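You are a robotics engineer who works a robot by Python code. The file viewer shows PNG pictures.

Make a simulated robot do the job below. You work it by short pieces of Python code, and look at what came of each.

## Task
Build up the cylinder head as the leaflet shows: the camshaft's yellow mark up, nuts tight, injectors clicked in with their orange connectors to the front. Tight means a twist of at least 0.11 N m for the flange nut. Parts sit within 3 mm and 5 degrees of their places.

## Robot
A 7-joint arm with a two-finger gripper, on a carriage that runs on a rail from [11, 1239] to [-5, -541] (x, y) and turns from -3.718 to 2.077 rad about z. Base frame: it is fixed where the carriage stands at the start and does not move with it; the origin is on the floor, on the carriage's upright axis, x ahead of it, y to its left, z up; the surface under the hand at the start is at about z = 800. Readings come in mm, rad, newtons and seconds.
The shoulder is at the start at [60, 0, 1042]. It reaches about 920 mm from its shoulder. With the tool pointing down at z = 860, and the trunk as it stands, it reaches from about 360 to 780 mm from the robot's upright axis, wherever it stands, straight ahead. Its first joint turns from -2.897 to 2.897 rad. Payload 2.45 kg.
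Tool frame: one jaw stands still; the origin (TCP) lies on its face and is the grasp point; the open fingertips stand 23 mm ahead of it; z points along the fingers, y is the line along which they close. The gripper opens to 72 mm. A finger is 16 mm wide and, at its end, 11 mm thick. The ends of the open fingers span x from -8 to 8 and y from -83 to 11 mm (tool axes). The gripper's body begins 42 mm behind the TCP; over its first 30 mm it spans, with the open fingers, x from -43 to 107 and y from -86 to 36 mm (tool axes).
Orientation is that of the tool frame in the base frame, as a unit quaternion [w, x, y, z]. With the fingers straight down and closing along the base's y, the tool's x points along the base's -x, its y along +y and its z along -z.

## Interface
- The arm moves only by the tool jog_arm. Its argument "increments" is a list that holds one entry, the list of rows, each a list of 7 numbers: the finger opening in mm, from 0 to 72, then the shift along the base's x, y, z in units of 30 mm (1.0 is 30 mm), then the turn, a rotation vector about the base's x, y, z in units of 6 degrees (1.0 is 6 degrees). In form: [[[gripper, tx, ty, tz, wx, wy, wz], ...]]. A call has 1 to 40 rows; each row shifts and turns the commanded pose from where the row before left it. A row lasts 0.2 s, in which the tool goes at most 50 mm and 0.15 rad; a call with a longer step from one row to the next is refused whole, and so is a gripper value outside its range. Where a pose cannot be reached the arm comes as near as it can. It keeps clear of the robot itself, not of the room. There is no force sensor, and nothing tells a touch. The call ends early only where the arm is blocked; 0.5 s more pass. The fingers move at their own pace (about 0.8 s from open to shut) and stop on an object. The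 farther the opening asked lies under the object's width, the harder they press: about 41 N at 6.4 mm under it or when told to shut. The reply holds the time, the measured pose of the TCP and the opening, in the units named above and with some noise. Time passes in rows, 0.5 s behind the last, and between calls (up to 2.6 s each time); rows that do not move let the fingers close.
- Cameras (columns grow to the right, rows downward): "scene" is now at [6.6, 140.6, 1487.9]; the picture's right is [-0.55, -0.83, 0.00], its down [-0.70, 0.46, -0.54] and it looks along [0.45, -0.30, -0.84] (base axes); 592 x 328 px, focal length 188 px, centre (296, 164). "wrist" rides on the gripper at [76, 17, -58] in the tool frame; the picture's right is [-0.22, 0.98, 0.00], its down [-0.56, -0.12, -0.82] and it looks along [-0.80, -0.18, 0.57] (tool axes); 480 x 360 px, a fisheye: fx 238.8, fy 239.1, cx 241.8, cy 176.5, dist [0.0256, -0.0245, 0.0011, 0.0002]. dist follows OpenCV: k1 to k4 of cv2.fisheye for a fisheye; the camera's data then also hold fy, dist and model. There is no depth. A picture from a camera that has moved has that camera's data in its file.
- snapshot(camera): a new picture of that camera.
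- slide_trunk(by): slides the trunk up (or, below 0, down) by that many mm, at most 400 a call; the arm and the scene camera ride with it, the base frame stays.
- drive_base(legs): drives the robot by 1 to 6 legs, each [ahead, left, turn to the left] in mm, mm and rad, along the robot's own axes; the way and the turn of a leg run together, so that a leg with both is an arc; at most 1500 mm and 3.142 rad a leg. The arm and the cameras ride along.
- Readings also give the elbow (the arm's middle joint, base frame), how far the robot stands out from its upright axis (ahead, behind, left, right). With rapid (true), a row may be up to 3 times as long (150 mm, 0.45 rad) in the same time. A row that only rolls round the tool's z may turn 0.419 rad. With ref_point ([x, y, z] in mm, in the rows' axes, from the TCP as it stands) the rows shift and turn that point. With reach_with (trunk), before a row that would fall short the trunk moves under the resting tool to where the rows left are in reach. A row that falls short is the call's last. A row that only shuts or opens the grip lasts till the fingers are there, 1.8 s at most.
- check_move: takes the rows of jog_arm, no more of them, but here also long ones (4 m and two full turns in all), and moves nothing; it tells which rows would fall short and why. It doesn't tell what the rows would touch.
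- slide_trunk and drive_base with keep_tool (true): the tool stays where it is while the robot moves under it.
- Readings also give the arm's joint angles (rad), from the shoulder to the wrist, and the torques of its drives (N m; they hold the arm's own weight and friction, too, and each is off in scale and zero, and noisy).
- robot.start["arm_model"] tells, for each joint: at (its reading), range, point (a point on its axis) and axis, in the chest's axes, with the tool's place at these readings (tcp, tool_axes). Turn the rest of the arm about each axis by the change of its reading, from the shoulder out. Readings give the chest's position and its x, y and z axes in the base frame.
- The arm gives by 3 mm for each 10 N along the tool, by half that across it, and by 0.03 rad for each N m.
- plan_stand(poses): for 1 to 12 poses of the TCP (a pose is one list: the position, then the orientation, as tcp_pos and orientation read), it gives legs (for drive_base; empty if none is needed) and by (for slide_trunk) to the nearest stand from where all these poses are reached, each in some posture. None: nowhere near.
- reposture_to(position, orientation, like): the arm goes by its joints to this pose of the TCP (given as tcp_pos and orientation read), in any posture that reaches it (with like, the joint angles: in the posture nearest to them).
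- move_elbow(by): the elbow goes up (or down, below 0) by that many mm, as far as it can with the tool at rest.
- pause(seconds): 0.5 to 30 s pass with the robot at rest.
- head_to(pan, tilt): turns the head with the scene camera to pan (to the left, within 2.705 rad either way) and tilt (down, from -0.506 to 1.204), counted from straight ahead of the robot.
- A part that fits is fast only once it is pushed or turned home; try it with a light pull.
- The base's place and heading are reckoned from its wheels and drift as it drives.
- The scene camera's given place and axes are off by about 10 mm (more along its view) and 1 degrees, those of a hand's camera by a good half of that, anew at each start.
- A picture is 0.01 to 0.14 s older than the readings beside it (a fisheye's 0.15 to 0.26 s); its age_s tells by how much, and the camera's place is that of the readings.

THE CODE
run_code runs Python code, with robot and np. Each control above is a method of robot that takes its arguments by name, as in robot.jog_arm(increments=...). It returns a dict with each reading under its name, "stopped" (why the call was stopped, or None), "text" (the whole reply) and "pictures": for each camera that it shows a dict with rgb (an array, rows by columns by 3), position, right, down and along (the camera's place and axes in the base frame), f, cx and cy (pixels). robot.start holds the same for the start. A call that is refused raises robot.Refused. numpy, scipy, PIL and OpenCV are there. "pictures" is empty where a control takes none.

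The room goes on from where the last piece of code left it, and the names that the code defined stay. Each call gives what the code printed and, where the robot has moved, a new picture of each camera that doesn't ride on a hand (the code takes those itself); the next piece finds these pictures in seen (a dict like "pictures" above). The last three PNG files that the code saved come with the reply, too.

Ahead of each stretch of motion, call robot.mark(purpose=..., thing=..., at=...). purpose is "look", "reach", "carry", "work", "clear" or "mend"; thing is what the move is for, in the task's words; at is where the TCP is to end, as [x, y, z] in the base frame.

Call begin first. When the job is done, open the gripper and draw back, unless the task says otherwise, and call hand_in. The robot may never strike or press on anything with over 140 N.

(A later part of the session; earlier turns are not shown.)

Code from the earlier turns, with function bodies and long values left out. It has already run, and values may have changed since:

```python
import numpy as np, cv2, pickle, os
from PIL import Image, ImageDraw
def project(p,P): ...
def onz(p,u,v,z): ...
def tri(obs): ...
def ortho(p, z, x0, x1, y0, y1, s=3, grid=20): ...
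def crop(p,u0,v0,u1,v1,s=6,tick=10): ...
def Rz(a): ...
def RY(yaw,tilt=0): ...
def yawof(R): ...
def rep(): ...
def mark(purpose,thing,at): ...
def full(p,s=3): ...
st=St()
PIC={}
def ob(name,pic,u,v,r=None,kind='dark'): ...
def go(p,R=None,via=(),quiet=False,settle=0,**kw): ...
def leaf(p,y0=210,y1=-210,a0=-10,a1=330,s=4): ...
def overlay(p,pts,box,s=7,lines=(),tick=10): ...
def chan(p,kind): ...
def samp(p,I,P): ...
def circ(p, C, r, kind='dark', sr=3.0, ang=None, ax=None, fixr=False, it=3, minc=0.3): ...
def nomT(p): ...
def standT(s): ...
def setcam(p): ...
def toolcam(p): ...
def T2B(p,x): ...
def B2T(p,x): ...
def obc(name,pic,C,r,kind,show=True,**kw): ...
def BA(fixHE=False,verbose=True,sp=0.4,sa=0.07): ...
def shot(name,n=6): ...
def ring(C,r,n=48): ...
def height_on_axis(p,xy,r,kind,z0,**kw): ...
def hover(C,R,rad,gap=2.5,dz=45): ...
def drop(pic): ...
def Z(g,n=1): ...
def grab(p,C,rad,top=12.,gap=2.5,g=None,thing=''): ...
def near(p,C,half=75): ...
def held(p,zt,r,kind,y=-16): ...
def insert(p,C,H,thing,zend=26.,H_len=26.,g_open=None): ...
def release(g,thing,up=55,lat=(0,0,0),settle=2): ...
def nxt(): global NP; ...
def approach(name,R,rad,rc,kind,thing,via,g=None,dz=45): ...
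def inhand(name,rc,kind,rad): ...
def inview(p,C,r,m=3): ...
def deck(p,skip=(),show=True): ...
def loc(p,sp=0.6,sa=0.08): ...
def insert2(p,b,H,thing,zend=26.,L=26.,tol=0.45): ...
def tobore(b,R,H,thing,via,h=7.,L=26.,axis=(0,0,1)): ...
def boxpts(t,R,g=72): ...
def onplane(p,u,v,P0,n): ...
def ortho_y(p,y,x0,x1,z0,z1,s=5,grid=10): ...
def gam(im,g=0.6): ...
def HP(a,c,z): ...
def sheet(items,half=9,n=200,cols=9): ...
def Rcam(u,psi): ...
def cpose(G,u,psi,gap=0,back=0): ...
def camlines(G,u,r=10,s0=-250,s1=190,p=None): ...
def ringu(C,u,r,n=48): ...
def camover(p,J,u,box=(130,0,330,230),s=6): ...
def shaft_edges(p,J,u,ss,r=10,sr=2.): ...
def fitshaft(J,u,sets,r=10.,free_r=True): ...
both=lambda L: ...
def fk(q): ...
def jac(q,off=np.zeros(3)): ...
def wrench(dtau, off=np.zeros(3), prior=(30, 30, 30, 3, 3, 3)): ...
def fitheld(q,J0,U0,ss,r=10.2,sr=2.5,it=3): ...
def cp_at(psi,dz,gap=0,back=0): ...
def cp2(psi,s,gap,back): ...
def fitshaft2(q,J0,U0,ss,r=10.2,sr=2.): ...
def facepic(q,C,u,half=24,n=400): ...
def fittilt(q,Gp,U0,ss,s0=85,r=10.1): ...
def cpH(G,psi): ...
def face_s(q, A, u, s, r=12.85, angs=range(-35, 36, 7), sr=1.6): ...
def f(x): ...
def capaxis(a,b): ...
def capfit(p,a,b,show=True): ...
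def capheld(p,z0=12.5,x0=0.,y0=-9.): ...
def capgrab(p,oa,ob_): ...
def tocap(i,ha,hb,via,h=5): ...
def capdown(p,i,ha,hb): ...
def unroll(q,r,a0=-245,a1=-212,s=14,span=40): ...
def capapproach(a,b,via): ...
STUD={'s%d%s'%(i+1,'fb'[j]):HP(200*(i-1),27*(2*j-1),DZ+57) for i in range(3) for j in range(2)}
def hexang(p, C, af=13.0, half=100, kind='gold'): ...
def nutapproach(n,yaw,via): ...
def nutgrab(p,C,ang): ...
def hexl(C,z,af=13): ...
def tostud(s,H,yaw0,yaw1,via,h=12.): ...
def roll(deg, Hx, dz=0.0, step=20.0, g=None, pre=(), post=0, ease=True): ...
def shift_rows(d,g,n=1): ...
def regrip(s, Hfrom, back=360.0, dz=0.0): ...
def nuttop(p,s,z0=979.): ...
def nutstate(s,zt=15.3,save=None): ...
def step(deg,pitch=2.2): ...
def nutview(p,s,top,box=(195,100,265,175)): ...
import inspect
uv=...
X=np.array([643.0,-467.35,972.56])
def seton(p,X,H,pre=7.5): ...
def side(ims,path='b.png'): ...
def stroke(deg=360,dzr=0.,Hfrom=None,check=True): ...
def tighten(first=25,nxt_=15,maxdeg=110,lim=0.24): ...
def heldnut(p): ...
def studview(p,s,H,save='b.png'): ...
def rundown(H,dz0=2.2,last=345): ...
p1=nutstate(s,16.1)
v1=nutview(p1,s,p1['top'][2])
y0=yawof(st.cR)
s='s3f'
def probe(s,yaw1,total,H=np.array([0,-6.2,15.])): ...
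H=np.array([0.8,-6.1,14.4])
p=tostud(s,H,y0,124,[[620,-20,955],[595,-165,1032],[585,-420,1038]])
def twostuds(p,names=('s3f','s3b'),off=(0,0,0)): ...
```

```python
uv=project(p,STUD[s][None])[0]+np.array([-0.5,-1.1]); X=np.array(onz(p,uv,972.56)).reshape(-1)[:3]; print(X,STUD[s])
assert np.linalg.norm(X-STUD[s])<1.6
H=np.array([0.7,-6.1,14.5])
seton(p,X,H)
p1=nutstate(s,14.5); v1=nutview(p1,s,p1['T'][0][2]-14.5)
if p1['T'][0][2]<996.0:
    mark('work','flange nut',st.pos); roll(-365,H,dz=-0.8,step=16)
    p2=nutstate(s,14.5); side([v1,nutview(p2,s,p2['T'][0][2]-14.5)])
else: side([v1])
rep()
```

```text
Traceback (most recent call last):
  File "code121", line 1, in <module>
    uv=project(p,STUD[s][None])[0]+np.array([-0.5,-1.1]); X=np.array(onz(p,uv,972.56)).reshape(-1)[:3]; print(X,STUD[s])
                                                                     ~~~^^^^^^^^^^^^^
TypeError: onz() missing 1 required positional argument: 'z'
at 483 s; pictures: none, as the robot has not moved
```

```python
uv=project(p,STUD[s][None])[0]+np.array([-0.5,-1.1]); X=np.array(onz(p,uv[0],uv[1],972.56)).reshape(-1)[:3]; print(X,STUD[s])
assert np.linalg.norm(X-STUD[s])<1.6
H=np.array([0.7,-6.1,14.5])
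seton(p,X,H)
p1=nutstate(s,14.5); v1=nutview(p1,s,p1['T'][0][2]-14.5)
if p1['T'][0][2]<996.0:
    mark('work','flange nut',st.pos); roll(-365,H,dz=-0.8,step=16)
    p2=nutstate(s,14.5); side([v1,nutview(p2,s,p2['T'][0][2]-14.5)])
else: side([v1])
rep()
```

```text
[ 587.54 -667.36  972.56] [ 587.04 -666.71  972.56]
corr [-0.46 -1.27  0.  ] gap 10.275932621379255
t 484.6 pos [ 582.9 -670.6  995.3] err [ 1.62 -1.77  1.21] yaw 123.0 rerr [-0.31 -0.09 -0.97] w 12.1 
  q [ 0.82  0.9   0.41  1.12 -0.75  1.4  -2.96] tau [ -0.44 -23.89   2.61  -5.82  -0.01   0.18  -0.01] stop None
F [-1.07  1.45 -6.94 -0.21 -0.03  0.01]
yaw 123.0 top 979.44 r 4.28 tool [-0.38 -6.43 15.76] tcpz 995.22 err [ 1.62 -1.77  1.21] tau7 -0.01 tau2 -23.9 q7 -2.96 w 12.1 []
yaw 118.2 top 978.73 r 4.27 tool [-0.06 -6.34 15.41] tcpz 994.13 err [ 0.15 -2.16  0.21] tau7 0.04 tau2 -25.0 q7 2.59 w 12.1 []
t 489.8 pos [ 581.2 -670.5  993.5] err [ 0.15 -2.16  0.21] yaw 118.2 rerr [-0.12 -0.2  -0.85] w 12.1 
  q [ 0.17  1.1  -1.1   1.13  0.44  1.67  2.59] tau [ -1.51 -25.03  -5.46  -5.16   0.47   0.09   0.04] stop None
at 490 s; pictures: scene, b.png
```

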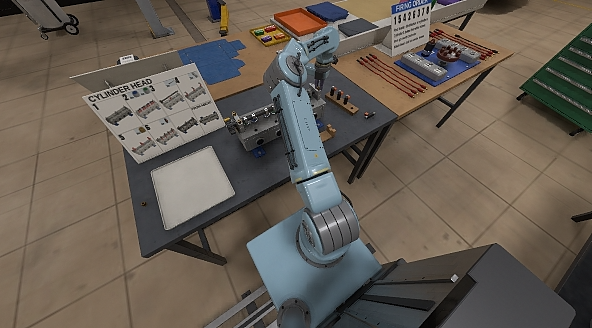

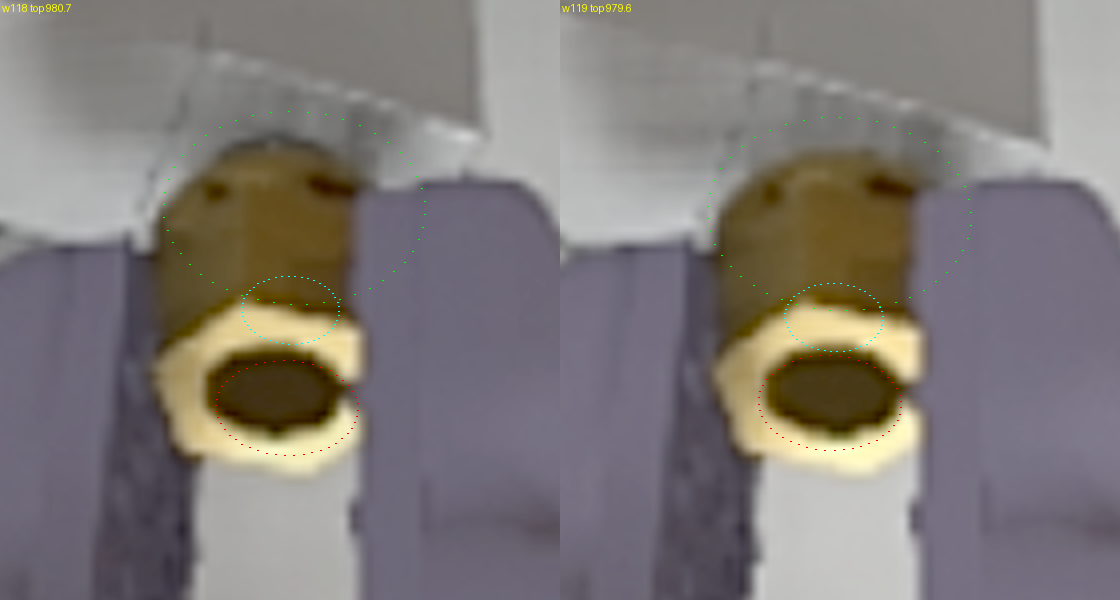

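```python
if rundown(np.array([0.4,-6.2,15.]),dz0=2.7,last=350): t=tighten(15,12,60)
rep()
```

```text
yaw 118.4 top 978.84 r 4.23 tool [-0.13 -6.56 16.33] tcpz 995.20 err [ 0.85 -1.39 -0.49] tau7 -0.05 tau2 -27.5 q7 -2.88 w 12.1 []
after: tau7 -0.02 z 993.1 err [ 1.45  0.41 -1.64] q7 2.595 w 12.1
yaw 118.2 top 976.31 r 4.24 tool [-1.12 -6.52 14.9 ] tcpz 991.22 err [ 2.91 -2.14 -4.54] tau7 -0.03 tau2 -27.6 q7 -2.87 w 12.1 []
after: tau7 -0.04 z 989.9 err [ 0.91 -2.04 -3.89] q7 2.601 w 12.1
yaw 118.2 top 976.09 r 4.27 tool [ 0.16 -6.58 14.69] tcpz 990.79 err [ 0.37  0.1  -4.09] tau7 0.01 tau2 -27.6 q7 -2.86 w 12.1 []
after: tau7 0.10 z 990.4 err [ 1.75 -1.08 -2.47] q7 2.457 w 12.1
yaw 114.0 tau7 0.16 yawerr -0.74 w 12.1 z 989.2 errz -3.6
yaw 104.0 tau7 0.35 yawerr -0.51 w 12.1 z 989.4 errz -3.4
total 25 q7 2.812
t 532.6 pos [ 581.2 -669.2  989.4] err [ 1.48 -1.54 -3.39] yaw 103.5 rerr [-0.14 -0.18 -0.51] w 12.1 
  q [ 0.16  1.12 -1.14  1.15  0.47  1.68  2.81] tau [  0.72 -25.72  -6.93  -3.39  -0.23   0.21   0.35] stop None
at 533 s; pictures: scene, b.png
```

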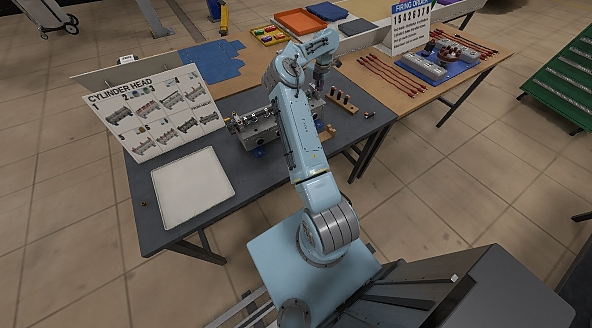

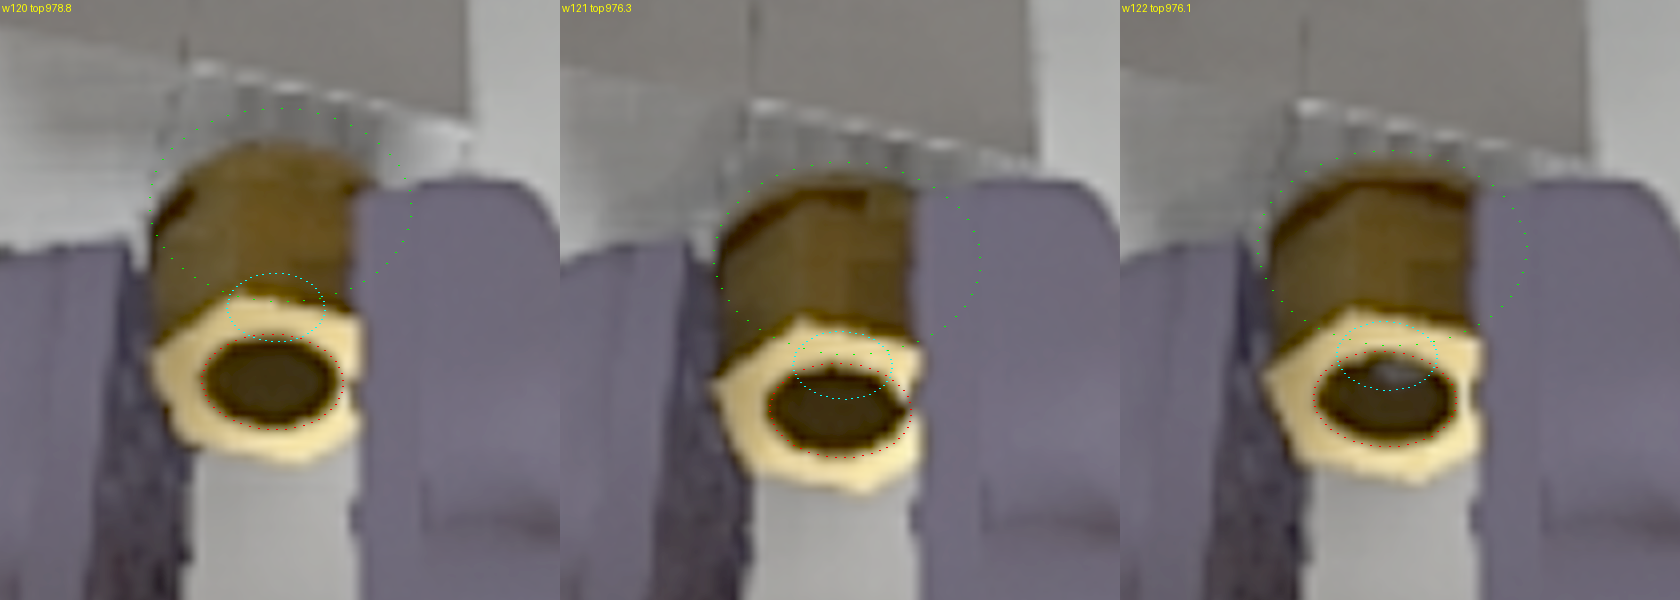

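```python
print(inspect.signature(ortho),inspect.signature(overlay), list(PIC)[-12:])
for k in list(PIC)[-10:]: print(k,PIC[k]['T'][0])
pp=[PIC[k] for k in PIC if k.startswith('w') and 'T' in PIC[k] and np.linalg.norm(PIC[k]['T'][0]-[635.7,110.5,855.6])<5][-1]
full(pp,2).save('a.png')
```

```text
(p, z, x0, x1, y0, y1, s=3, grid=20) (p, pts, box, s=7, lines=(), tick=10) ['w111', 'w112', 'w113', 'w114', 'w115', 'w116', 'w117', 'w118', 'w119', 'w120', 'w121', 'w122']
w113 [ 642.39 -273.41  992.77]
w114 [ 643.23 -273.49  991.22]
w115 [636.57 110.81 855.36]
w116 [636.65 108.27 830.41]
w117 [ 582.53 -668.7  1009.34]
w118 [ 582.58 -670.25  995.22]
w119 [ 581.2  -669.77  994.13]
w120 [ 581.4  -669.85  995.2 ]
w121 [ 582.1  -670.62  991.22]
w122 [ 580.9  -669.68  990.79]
at 533 s; pictures: a.png
```

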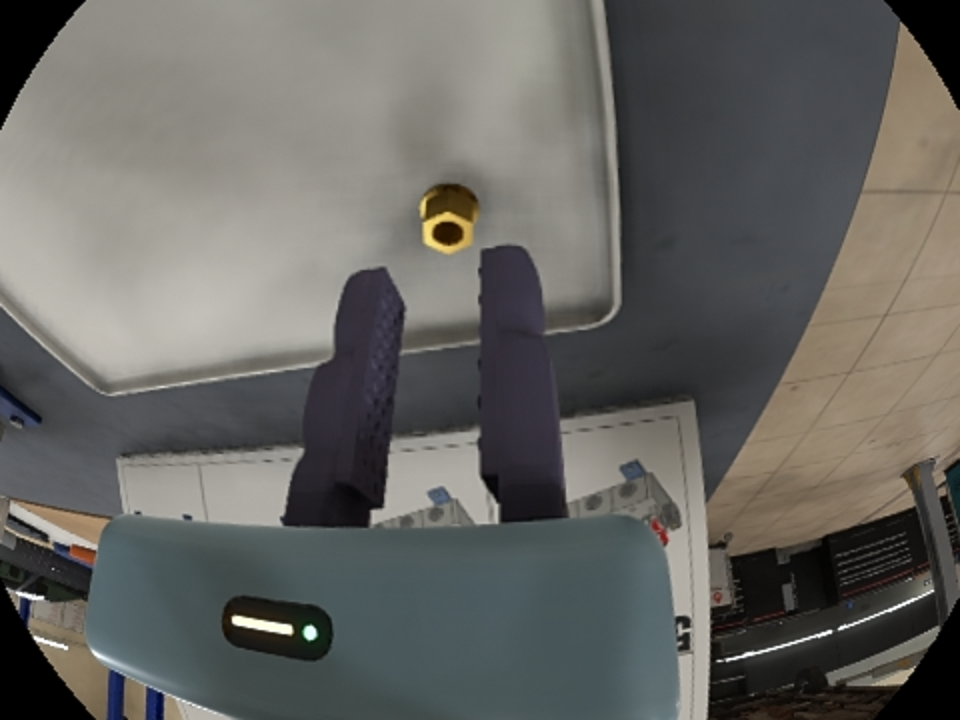

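```python
release(20,'flange nut',up=44,settle=0)
st.cp=st.pos-np.array([0.4,-1.2,-1.5])
r=nutapproach('N6',0,[(np.array([578,-520,1038.]),RY(-205)),(np.array([572,-350,1038.]),RY(-150)),(np.array([564,-170,1030.]),RY(-95)),(np.array([556,0,985.]),RY(-45)),(np.array([550,150,925.]),RY(-10))])
rep()
```

```text
t 534.0 pos [ 580.1 -669.1 1033.8] err [ 1.55 -1.15 -2.99] yaw 102.9 rerr [-0.21 -0.27 -1.09] w 20.0 
  q [ 0.17  1.07 -1.15  1.09  0.39  1.77  2.81] tau [  0.15 -27.17  -6.29  -5.65  -0.04   0.19  -0.02] stop None
every row is in reach
t 541.4 pos [550.3 209.1 848.9] err [ 1.32 -0.37 -4.68] yaw -1.0 rerr [ 0.11  0.11 -1.03] w 22.2 
  q [-0.81  1.23 -0.05  0.81 -0.31  1.31  0.42] tau [ -0.23 -31.78  -0.19  -7.82  -0.13   0.07   0.04] stop None
(array([548.31, 199.33, 812.68]), 4.225443860593518, 0.05296698883405693, 1.0) [548.78 199.07 812.68]
hex (np.float64(0.2677573423395205), np.float64(-7.5), array([ 0.98,  0.34, -0.16])) tool [ 1.54 -9.8  36.39]
t 541.4 pos [550.3 209.1 848.9] err [ 1.32 -0.37 -4.68] yaw -1.0 rerr [ 0.11  0.11 -1.03] w 22.2 
  q [-0.81  1.23 -0.05  0.81 -0.31  1.31  0.42] tau [ -0.23 -31.78  -0.19  -7.82  -0.13   0.07   0.04] stop None
at 541 s; pictures: scene, b.png
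```

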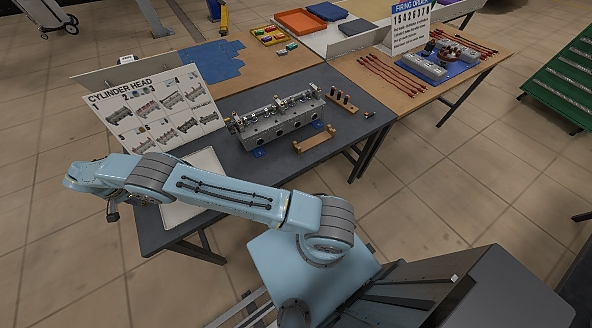

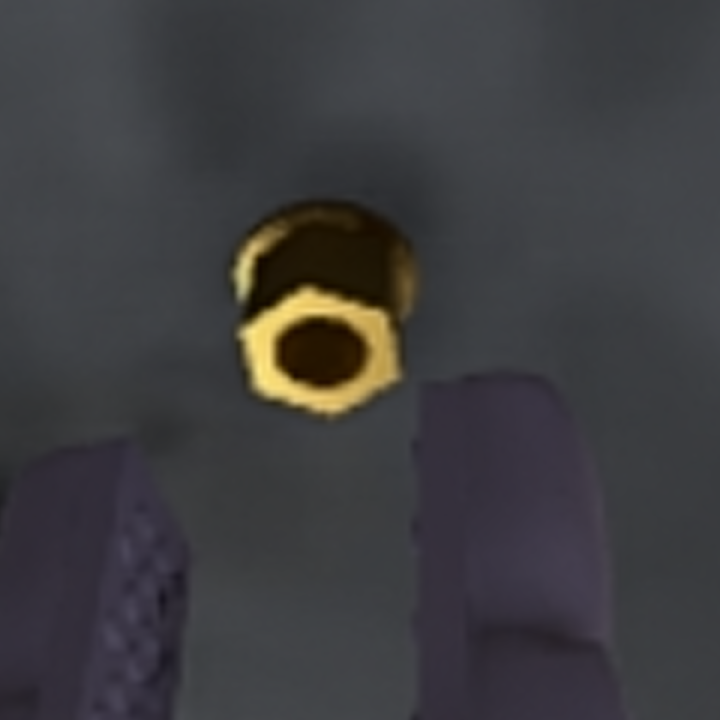

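```python
st.cp=st.pos-np.array([0.8,-1.0,-1.8]); st.cR=Rz(-0.6)@st.cR
q,H=nutgrab(*r)
y0=yawof(st.cR); s='s3b'
if abs(H[0])<2.3 and abs(H[1]+6.3)<1 and 10.5<st.w<13.5:
    Hp=H.copy(); H=np.array([0.,-6.2,15.2])
    p=tostud(s,H,y0,117,[[575,40,945],[610,-165,1032],[632,-420,1038]])
    if p is not None:
        heldnut(p); o=studview(p,s,H,'c.png'); twostuds(p)
        print(robot.check_move(increments=[[[0.,0,-0.0,-0.6,0,0,0]]+[[0.,0,0,0,0,0,-65/6]]*6])['text'])
rep()
```

```text
t 543.3 pos [548.2 207.4 829.4] err [-0.54 -0.5  -0.21] yaw -7.5 rerr [ 0.25  0.33 -0.3 ] w 11.8 
  q [-0.82  1.25 -0.07  0.82 -0.27  1.26  0.54] tau [ -0.13 -31.53  -0.17  -8.13  -0.14   0.16  -0.01] stop None
held (array([-0.68, -6.23, 16.51]), 4.174716134942746, 0.06609483820244622, 0.8611111111111112) [-0.83 -7.58 16.51] 829.1989722105054
26 every row is in reach
t 549.2 pos [ 635.  -669.  1012.7] err [-0.72 -0.88  0.04] yaw 116.4 rerr [-0.22 -0.14 -0.6 ] w 11.8 
  q [ 0.71  1.03  0.39  0.78 -0.84  1.65 -2.96] tau [ -0.08 -30.38   2.57  -8.42   0.     0.05   0.03] stop None
deck marks []
no marks
stud in tool [ 0.64 -6.15 40.31] nut [ 0.  -6.2 15.2]
13.0 [ 3.05 -5.2  13.  ] 4.03 0.08
13.5 [ 2.52 -5.36 13.5 ] 4.06 0.08
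14.0 [ 1.99 -5.51 14.  ] 4.08 0.08
14.5 [ 1.46 -5.67 14.5 ] 4.11 0.08
15.0 [ 0.93 -5.82 15.  ] 4.14 0.08
15.5 [ 0.39 -5.98 15.5 ] 4.17 0.08
16.0 [-0.14 -6.13 16.  ] 4.19 0.08
16.5 [-0.67 -6.28 16.5 ] 4.22 0.08
17.0 [-1.2  -6.44 17.  ] 4.25 0.08
17.5 [-1.74 -6.59 17.5 ] 4.28 0.08
stud (array([ 641.78, -667.53,  972.56]), 2.905156334953471, 0.0782470148919252, 1.0) [ 641.04 -667.21  972.56]
s3f (299, 108, 335, 148) [320.01 406.99]
s3b (213, 89, 249, 129) [285.31 402.54]
every row is in reach
t 549.2 pos [ 635.  -669.  1012.7] err [-0.72 -0.88  0.04] yaw 116.4 rerr [-0.22 -0.14 -0.6 ] w 11.8 
  q [ 0.71  1.03  0.39  0.78 -0.84  1.65 -2.96] tau [ -0.08 -30.38   2.57  -8.42   0.     0.05   0.03] stop None
at 549 s; pictures: scene, a.png, c.png, b.png
```

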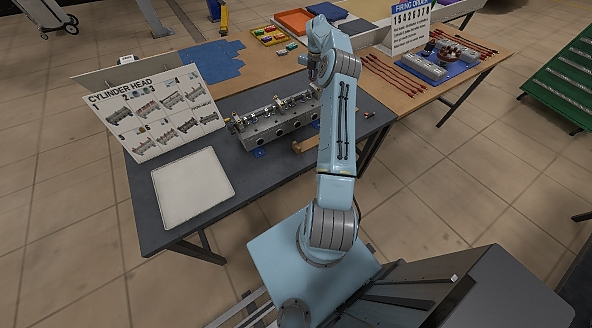

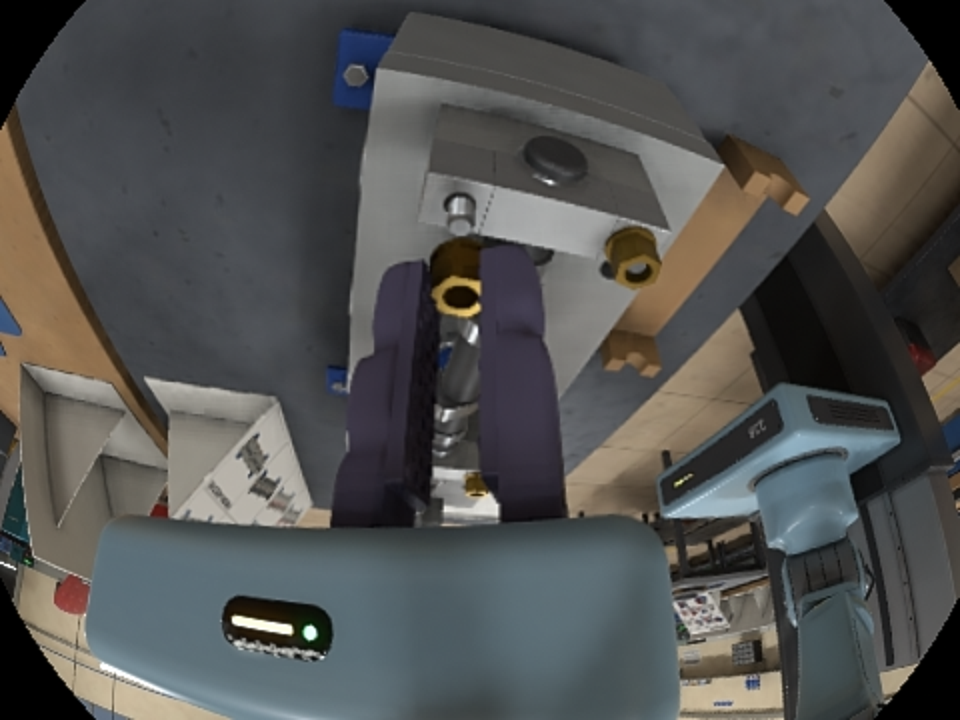

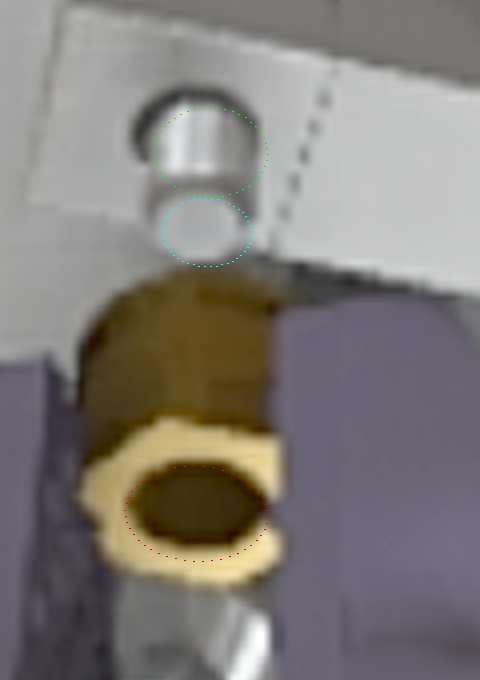

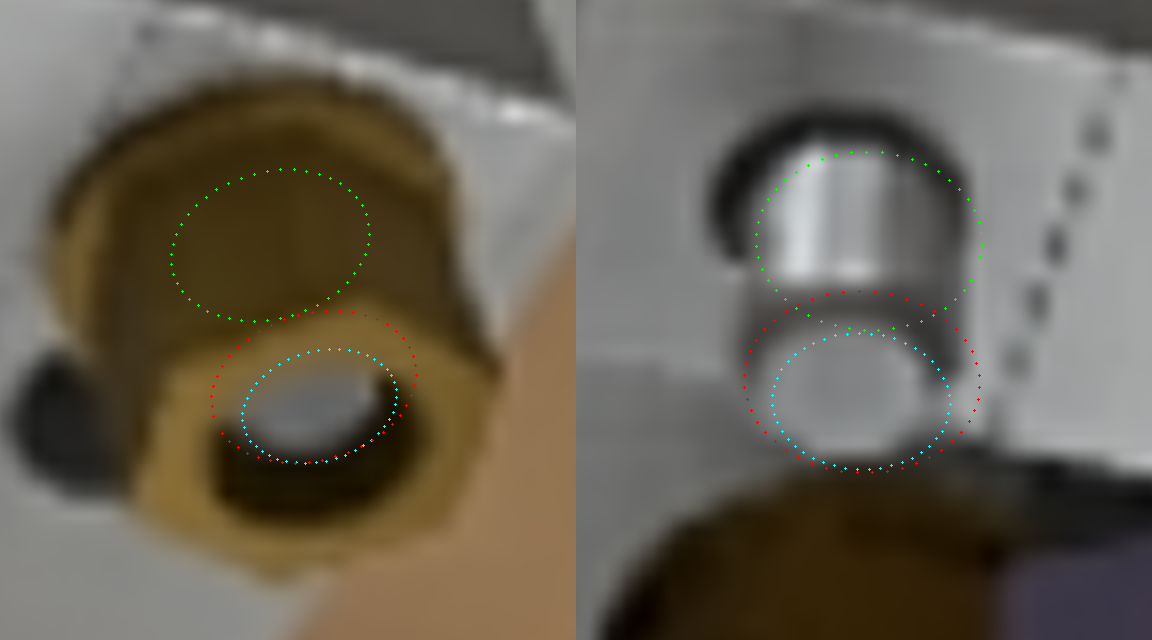

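```python
X=np.array([641.75,-667.55,972.56]); H=np.array([-0.4,-6.2,16.2])
seton(p,X,H)
p1=nutstate(s,16.2); v1=nutview(p1,s,p1['T'][0][2]-16.2)
if p1['T'][0][2]<997.6:
    mark('work','flange nut',st.pos); roll(-363,H,dz=-0.8,step=16)
    p2=nutstate(s,16.2); side([v1,nutview(p2,s,p2['T'][0][2]-16.2)])
else: side([v1])
rep()
```

```text
corr [ 1.13 -1.3   0.01] gap 12.11492922297725
t 550.5 pos [ 636.4 -671.4  996.3] err [-0.45 -1.98  3.25] yaw 116.4 rerr [-0.32 -0.08 -0.6 ] w 11.8 
  q [ 0.71  1.05  0.39  0.79 -0.83  1.61 -2.94] tau [ -0.08 -26.74   2.29  -6.24   0.05  -0.03   0.07] stop None
F [-4.64  3.19 -6.62 -0.6  -1.   -0.03]
yaw 116.4 top 979.82 r 4.21 tool [-0.84 -6.35 16.73] tcpz 996.56 err [-0.45 -1.98  3.25] tau7 0.07 tau2 -26.7 q7 -2.94 w 11.8 []
yaw 113.6 top 978.56 r 4.25 tool [-1.39 -6.49 17.17] tcpz 995.72 err [-1.99 -2.26  3.15] tau7 0.07 tau2 -27.6 q7 2.91 w 11.8 []
t 555.7 pos [ 634.7 -671.4  995.4] err [-1.99 -2.26  3.15] yaw 113.6 rerr [-0.16 -0.03 -0.43] w 11.8 
  q [ 0.33  1.12 -0.8   0.79  0.19  1.71  2.91] tau [  0.25 -27.64  -3.95  -5.37  -0.08  -0.05   0.07] stop None
at 556 s; pictures: scene, b.png
```

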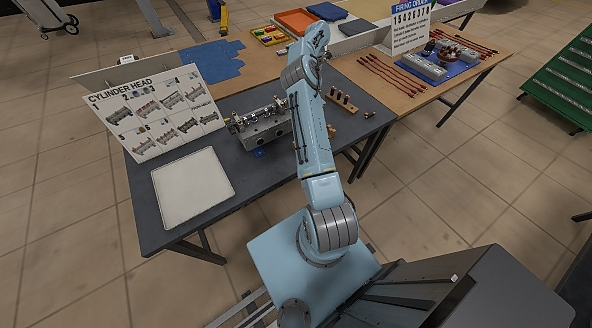

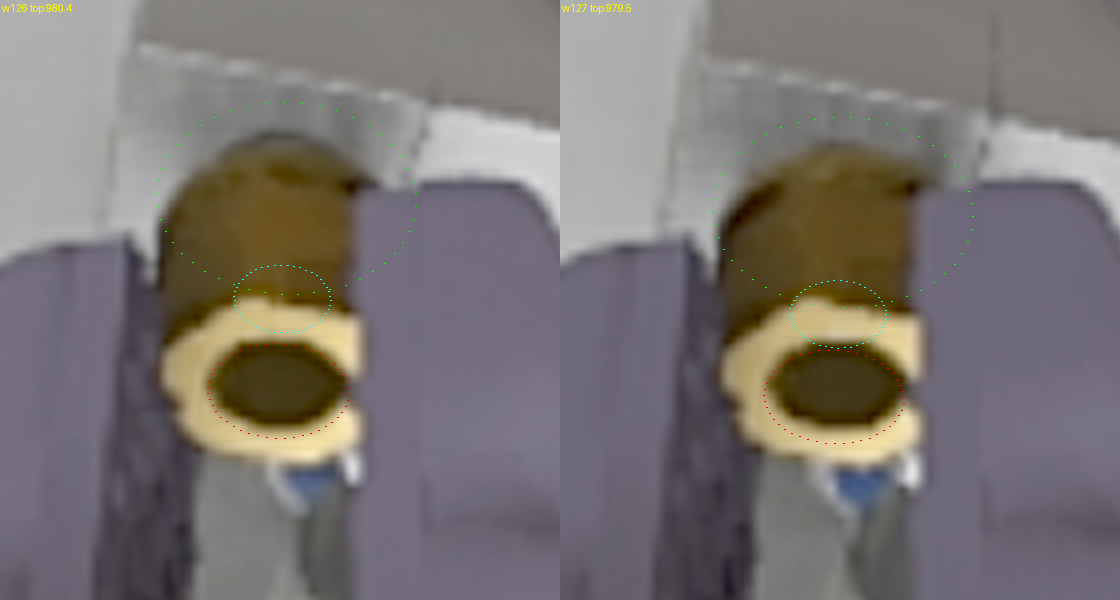

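```python
if rundown(np.array([-0.6,-6.25,16.]),dz0=2.2,last=352): t=tighten(15,12,50)
rep()
```

```text
yaw 113.8 top 978.77 r 4.30 tool [-1.27 -6.55 16.44] tcpz 995.24 err [-0.08 -1.55  0.65] tau7 0.03 tau2 -29.7 q7 -2.90 w 12.0 []
after: tau7 0.00 z 994.5 err [ 0.02 -2.05  1.3 ] q7 2.902 w 12.0
yaw 113.8 top 976.70 r 4.29 tool [-0.8  -6.82 16.62] tcpz 993.33 err [-0.41 -1.53 -0.2 ] tau7 0.01 tau2 -29.7 q7 -2.88 w 11.9 []
after: tau7 0.06 z 991.4 err [-0.31 -1.53 -0.85] q7 2.913 w 11.9
yaw 113.5 top 975.78 r 4.25 tool [-0.04 -6.45 14.96] tcpz 990.76 err [ 0.17 -1.11 -1.65] tau7 0.07 tau2 -30.1 q7 -2.88 w 12.0 []
after: tau7 0.05 z 989.4 err [ 0.05 -0.62 -1.93] q7 2.793 w 12.0
yaw 107.0 tau7 0.15 yawerr -0.17 w 12.0 z 990.4 errz -0.9
yaw 97.0 tau7 0.31 yawerr 0.13 w 12.0 z 990.0 errz -1.2
total 25 q7 2.998
t 598.3 pos [ 634.8 -668.4  990. ] err [-0.23 -1.21 -1.24] yaw 97.1 rerr [-0.16 -0.01  0.13] w 12.0 
  q [ 0.23  1.25 -1.22  0.82  0.5   1.88  3.  ] tau [  1.22 -28.63  -6.25  -3.18  -0.59   0.34   0.31] stop None
at 598 s; pictures: scene, b.png
```

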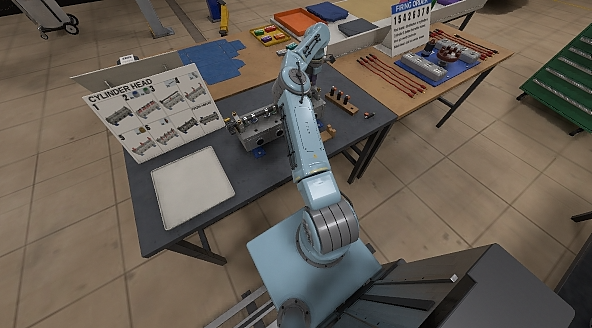

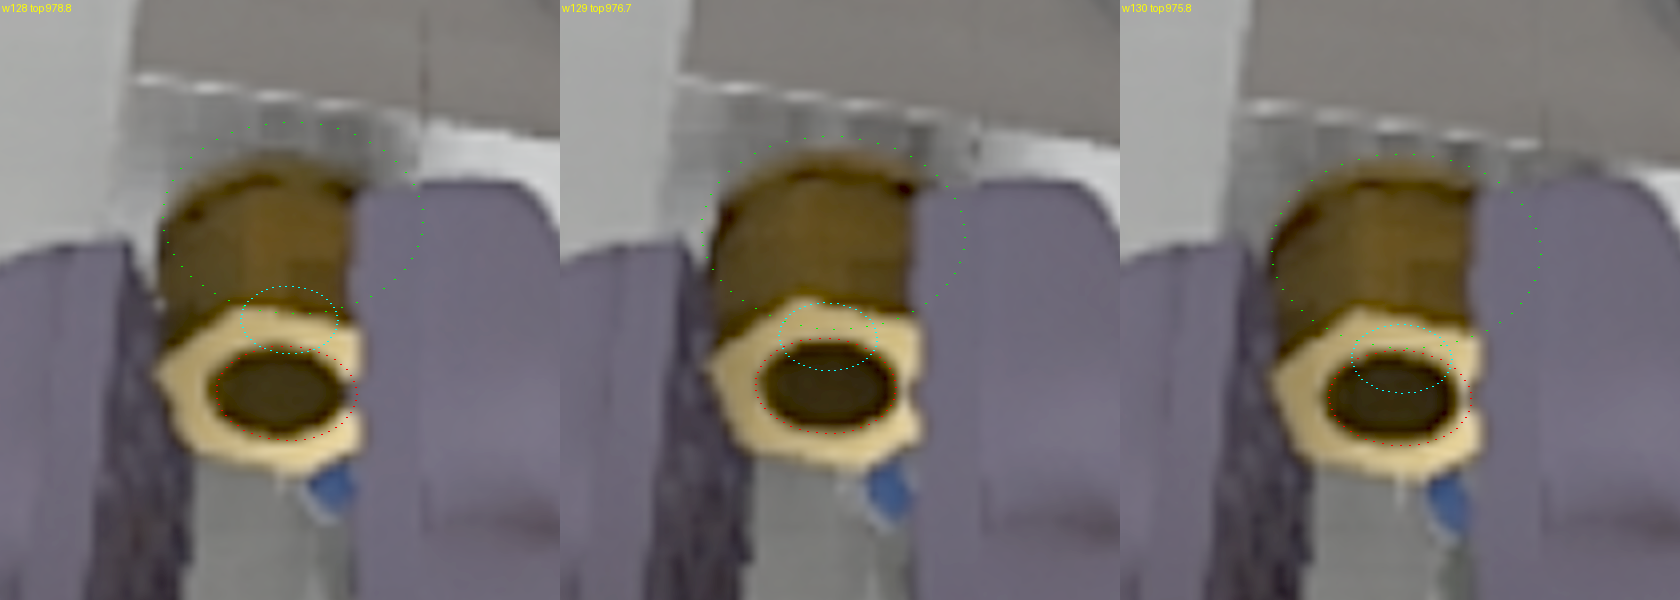

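```python
ims=[]
for k in ['w28','w33','w37','w43','w69','w70']:
    pk=PIC[k]; uv=project(pk,np.array([[600,-815,870.],[425,-865,808.]])); print(k,pk['T'][0],yawof(pk['T'][1]),pk['position'],uv)
for k in PIC:
    pk=PIC[k]
    if k.startswith('w') and 'position' in pk:
        for nm,X in [('hold',[600,-815,870.]),('lying',[425,-865,808.])]:
            uv=project(pk,np.array([X]))[0]; dd=np.linalg.norm(np.array(X)-pk['position'])
            if 10<uv[0]<470 and 10<uv[1]<255 and dd<(330 if nm=='hold' else 450) and (np.array(X)-pk['position'])@pk['along']>0: print(k,nm,uv.round(),round(dd))
```

```text
w28 [ 614.95 -580.81 1008.48] -0.053548374730586955 [ 534.13 -563.27 1068.73] [[48.52 98.53]
 [ 0.33 -3.4 ]]
w33 [ 630.15 -623.41 1008.47] -81.88128425457127 [ 635.91 -541.22 1069.15] [[230.72 175.99]
 [143.09 168.98]]
w37 [ 631.73 -419.1  1014.03] -83.93146442794192 [ 639.16 -324.23 1051.62] [[242.43 179.24]
 [176.21 169.23]]
w43 [ 629.67 -497.06 1012.93] -83.94970995518443 [ 638.59 -414.89 1073.24] [[244.97 212.6 ]
 [171.82 201.1 ]]
w69 [ 641.07 -656.44 1008.66] -0.3855910413344264 [ 560.6  -638.75 1069.31] [[ 76.33  59.15]
 [ 24.53 -47.75]]
w70 [ 642.25 -656.87 1029.11] -0.12618289936169336 [ 561.64 -639.31 1089.64] [[ 85.78  47.83]
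 [ 35.52 -53.23]]
w25 hold [ 27. 128.] 300
w26 hold [ 28. 131.] 298
w27 hold [ 28. 131.] 299
w28 hold [49. 99.] 327
w31 hold [230. 203.] 306
w31 lying [135. 188.] 434
w32 hold [230. 205.] 304
w32 lying [135. 190.] 431
w69 hold [76. 59.] 269
w70 hold [86. 48.] 284
at 598 s; pictures: none, as the robot has not moved
```

```python
a=gam(crop(PIC['w69'],0,0,160,120,s=7,tick=10),0.7); a.save('a.png')
b=gam(crop(PIC['w33'],120,130,290,220,s=7,tick=10),0.7); b.save('b.png')
full(PIC['w69'],2).save('c.png')
```

```text
at 598 s; pictures: a.png, b.png, c.png
```

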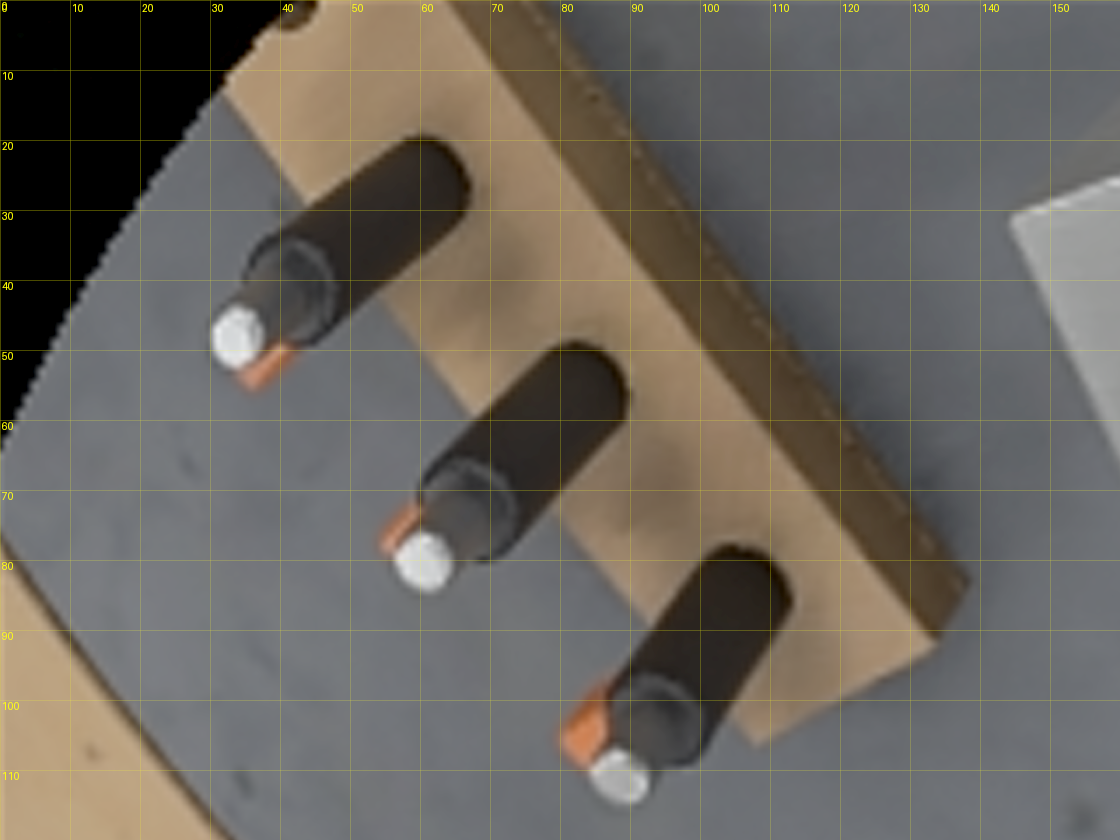

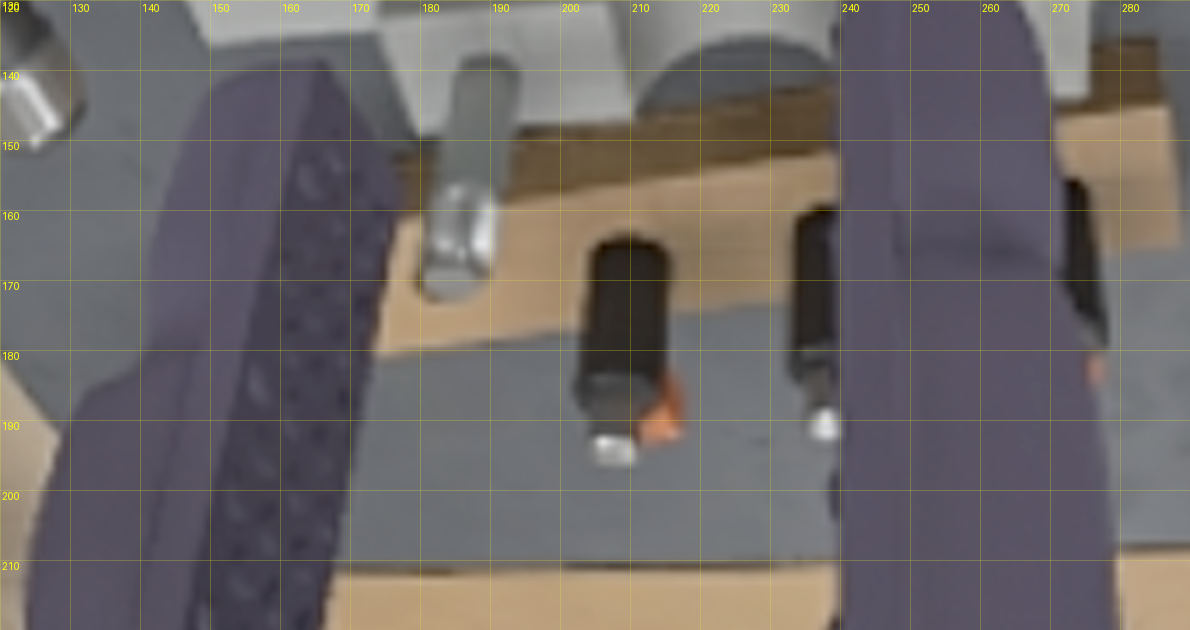

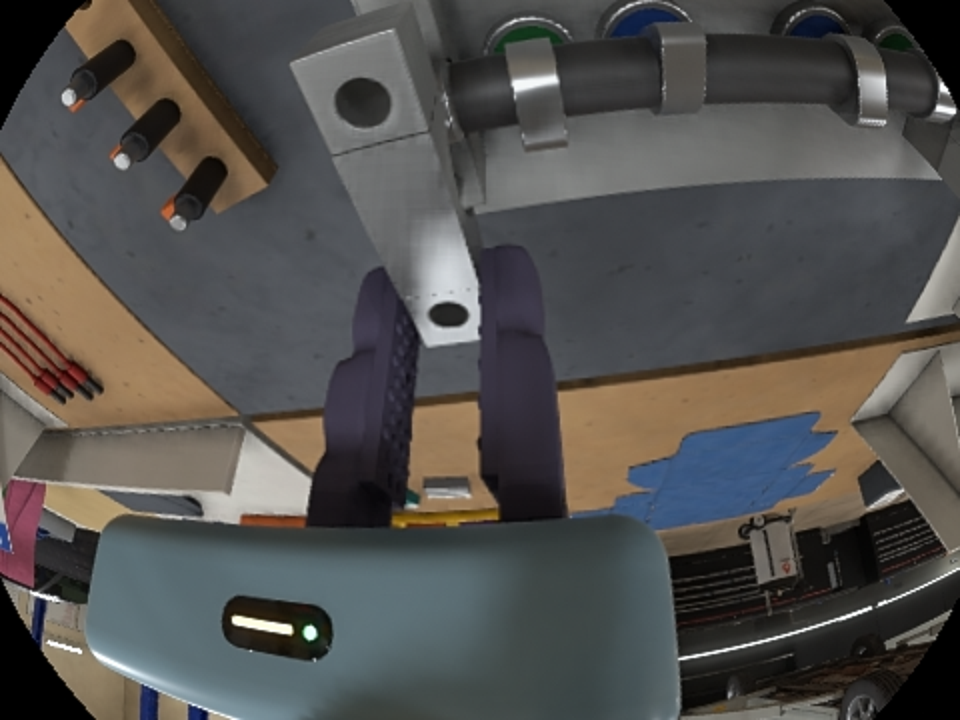

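```python
a=gam(crop(PIC['w43'],150,165,300,245,s=8,tick=10),0.7); a.save('a.png')
b=gam(crop(PIC['w37'],150,145,300,215,s=8,tick=10),0.7); b.save('b.png')
c=gam(crop(PIC['w25'],0,70,110,200,s=7,tick=10),0.7); c.save('c.png')
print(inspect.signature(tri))
```

```text
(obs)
at 598 s; pictures: a.png, b.png, c.png
```

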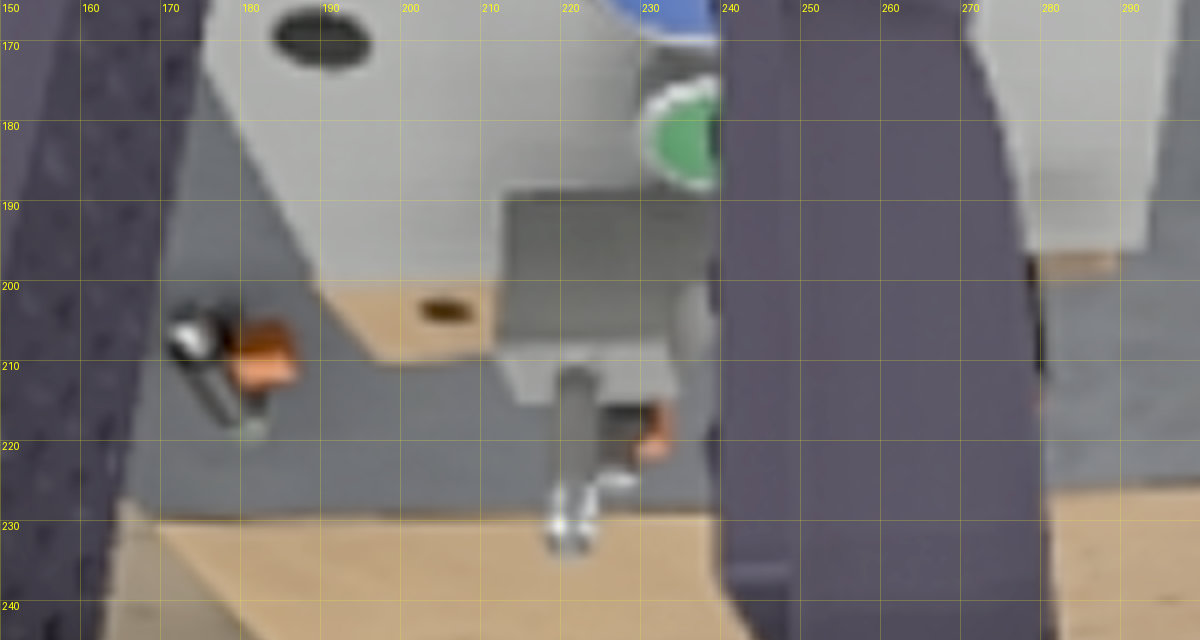

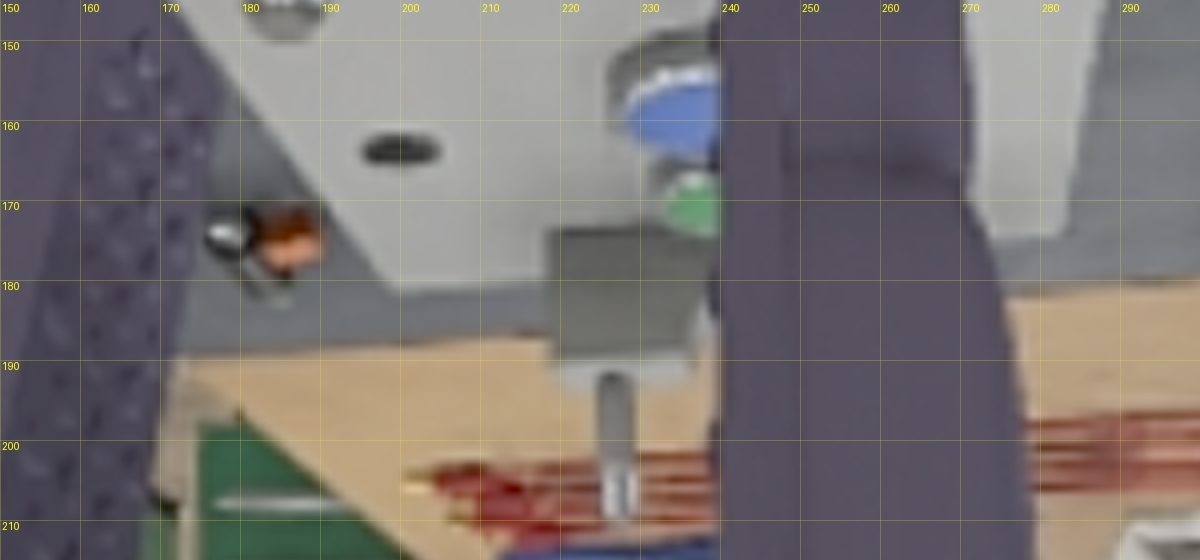

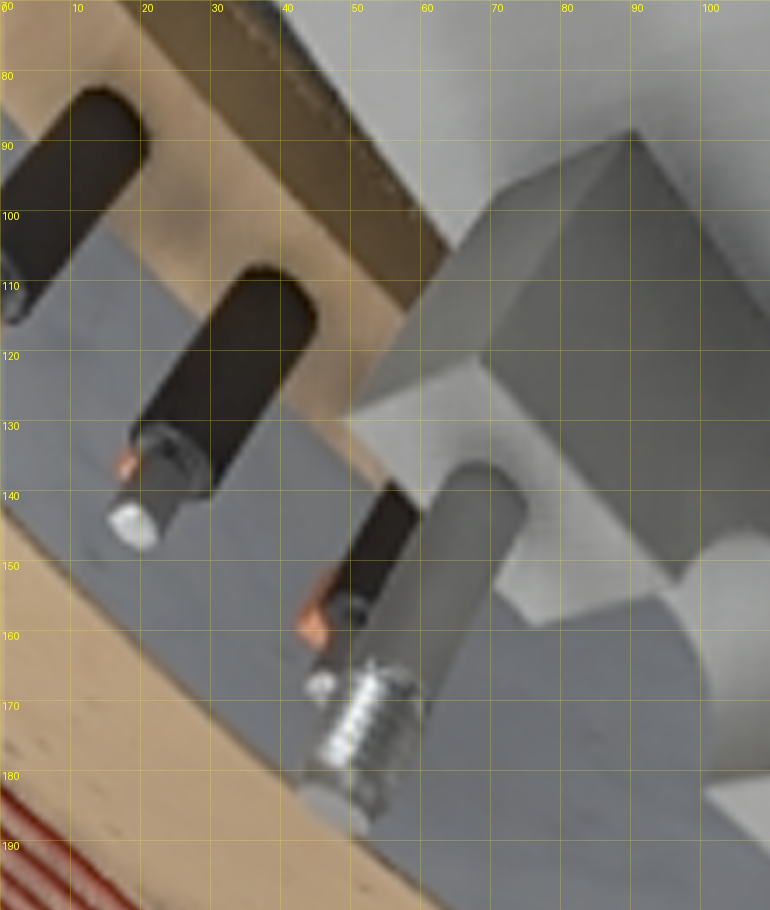

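```python
P=PIC
J1=tri([(P['w69'],33.8,48.0),(P['w33'],207.7,194.3),(P['w43'],227,225)]); print(J1)
J2=tri([(P['w69'],60.5,80.2),(P['w25'],19,145),(P['w33'],238,190.5)]); print(J2)
for nm,uv in [('J1',(33.8,48)),('J2',(60.5,80.2)),('J3',(88.5,110.8))]: print(nm,onz(P['w69'],*uv,J1[0][2] if isinstance(J1,tuple) else J1[2]))
print('lying top',tri([(P['w43'],173.5,207),(P['w37'],178.3,174.3)]),onz(P['w43'],173.5,207,809),onz(P['w37'],178.3,174.3,809))
print('lying tip',onz(P['w43'],181.5,218.7,807),onz(P['w37'],184.8,182.5,807))
print('conn',onz(P['w43'],183,210,815))
best=[]
for k,pk in PIC.items():
    if k.startswith('w') and 'position' in pk:
        X=np.array([830,0,900.]); uv=project(pk,X[None])[0]; dd=np.linalg.norm(X-pk['position'])
        if 30<uv[0]<450 and 20<uv[1]<230 and dd<420 and (X-pk['position'])@pk['along']>0: best.append((k,uv.round(),round(dd)))
print(best)
```

```text
(array([ 560.43, -848.94,  878.65]), [0.32168803728451456, 0.30130313048562496, 0.0735307990196147])
(array([ 608.78, -839.86,  880.12]), [0.7494229984253232, 0.21738821052136742, 0.6372735261339548])
J1 [ 560.17 -849.32  878.65]
J2 [ 609.49 -842.51  878.65]
J3 [ 658.52 -835.41  878.65]
lying top (array([ 432.61, -862.68,  824.44]), [0.24651888709713776, 0.22884616234220195]) [ 419.47 -891.7   809.  ] [ 418.98 -897.73  809.  ]
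lying tip [ 416.29 -961.08  807.  ] [ 413.33 -970.24  807.  ]
conn [ 443.05 -897.24  815.  ]
[('w2', array([264., 214.]), 271), ('w61', array([442., 163.]), 397), ('w62', array([436., 153.]), 405)]
at 598 s; pictures: none, as the robot has not moved
```

```python
print([k for k in PIC][:14])
for k in list(PIC)[:12]:
    pk=PIC[k]; print(k,pk['position'],pk['along'])
full(PIC['w2'],3).save('a.png')
```

```text
['w0', 'w1', 'w2', 'w3', 'w4', 'w5', 'w6', 'w7', 'w8', 'w9', 'w10', 'w11', 'w12', 'w13']
w0 [ 345.02 -192.57 1217.36] [ 0.8  -0.17 -0.58]
w1 [ 459.2   -72.71 1149.89] [ 0.8  -0.17 -0.58]
w2 [ 588.5    27.69 1019.94] [ 0.8  -0.18 -0.58]
w3 [637.62  56.61 920.74] [ 0.8  -0.17 -0.58]
w4 [651.66 104.88 914.38] [ 0.8  -0.18 -0.58]
w5 [652.45 111.73 896.11] [ 0.8  -0.18 -0.58]
w6 [ 579.18 -406.55 1090.06] [ 0.24  0.78 -0.58]
w7 [ 579.24 -373.87 1030.49] [ 0.24  0.78 -0.58]
w8 [ 579.38 -374.21 1005.7 ] [ 0.24  0.78 -0.58]
w9 [ 576.86 -383.67 1059.33] [ 0.24  0.78 -0.58]
w10 [ 524.92 -172.67  929.76] [ 0.24  0.78 -0.58]
w11 [ 526.28 -175.79  900.12] [ 0.24  0.78 -0.58]
at 598 s; pictures: a.png
```

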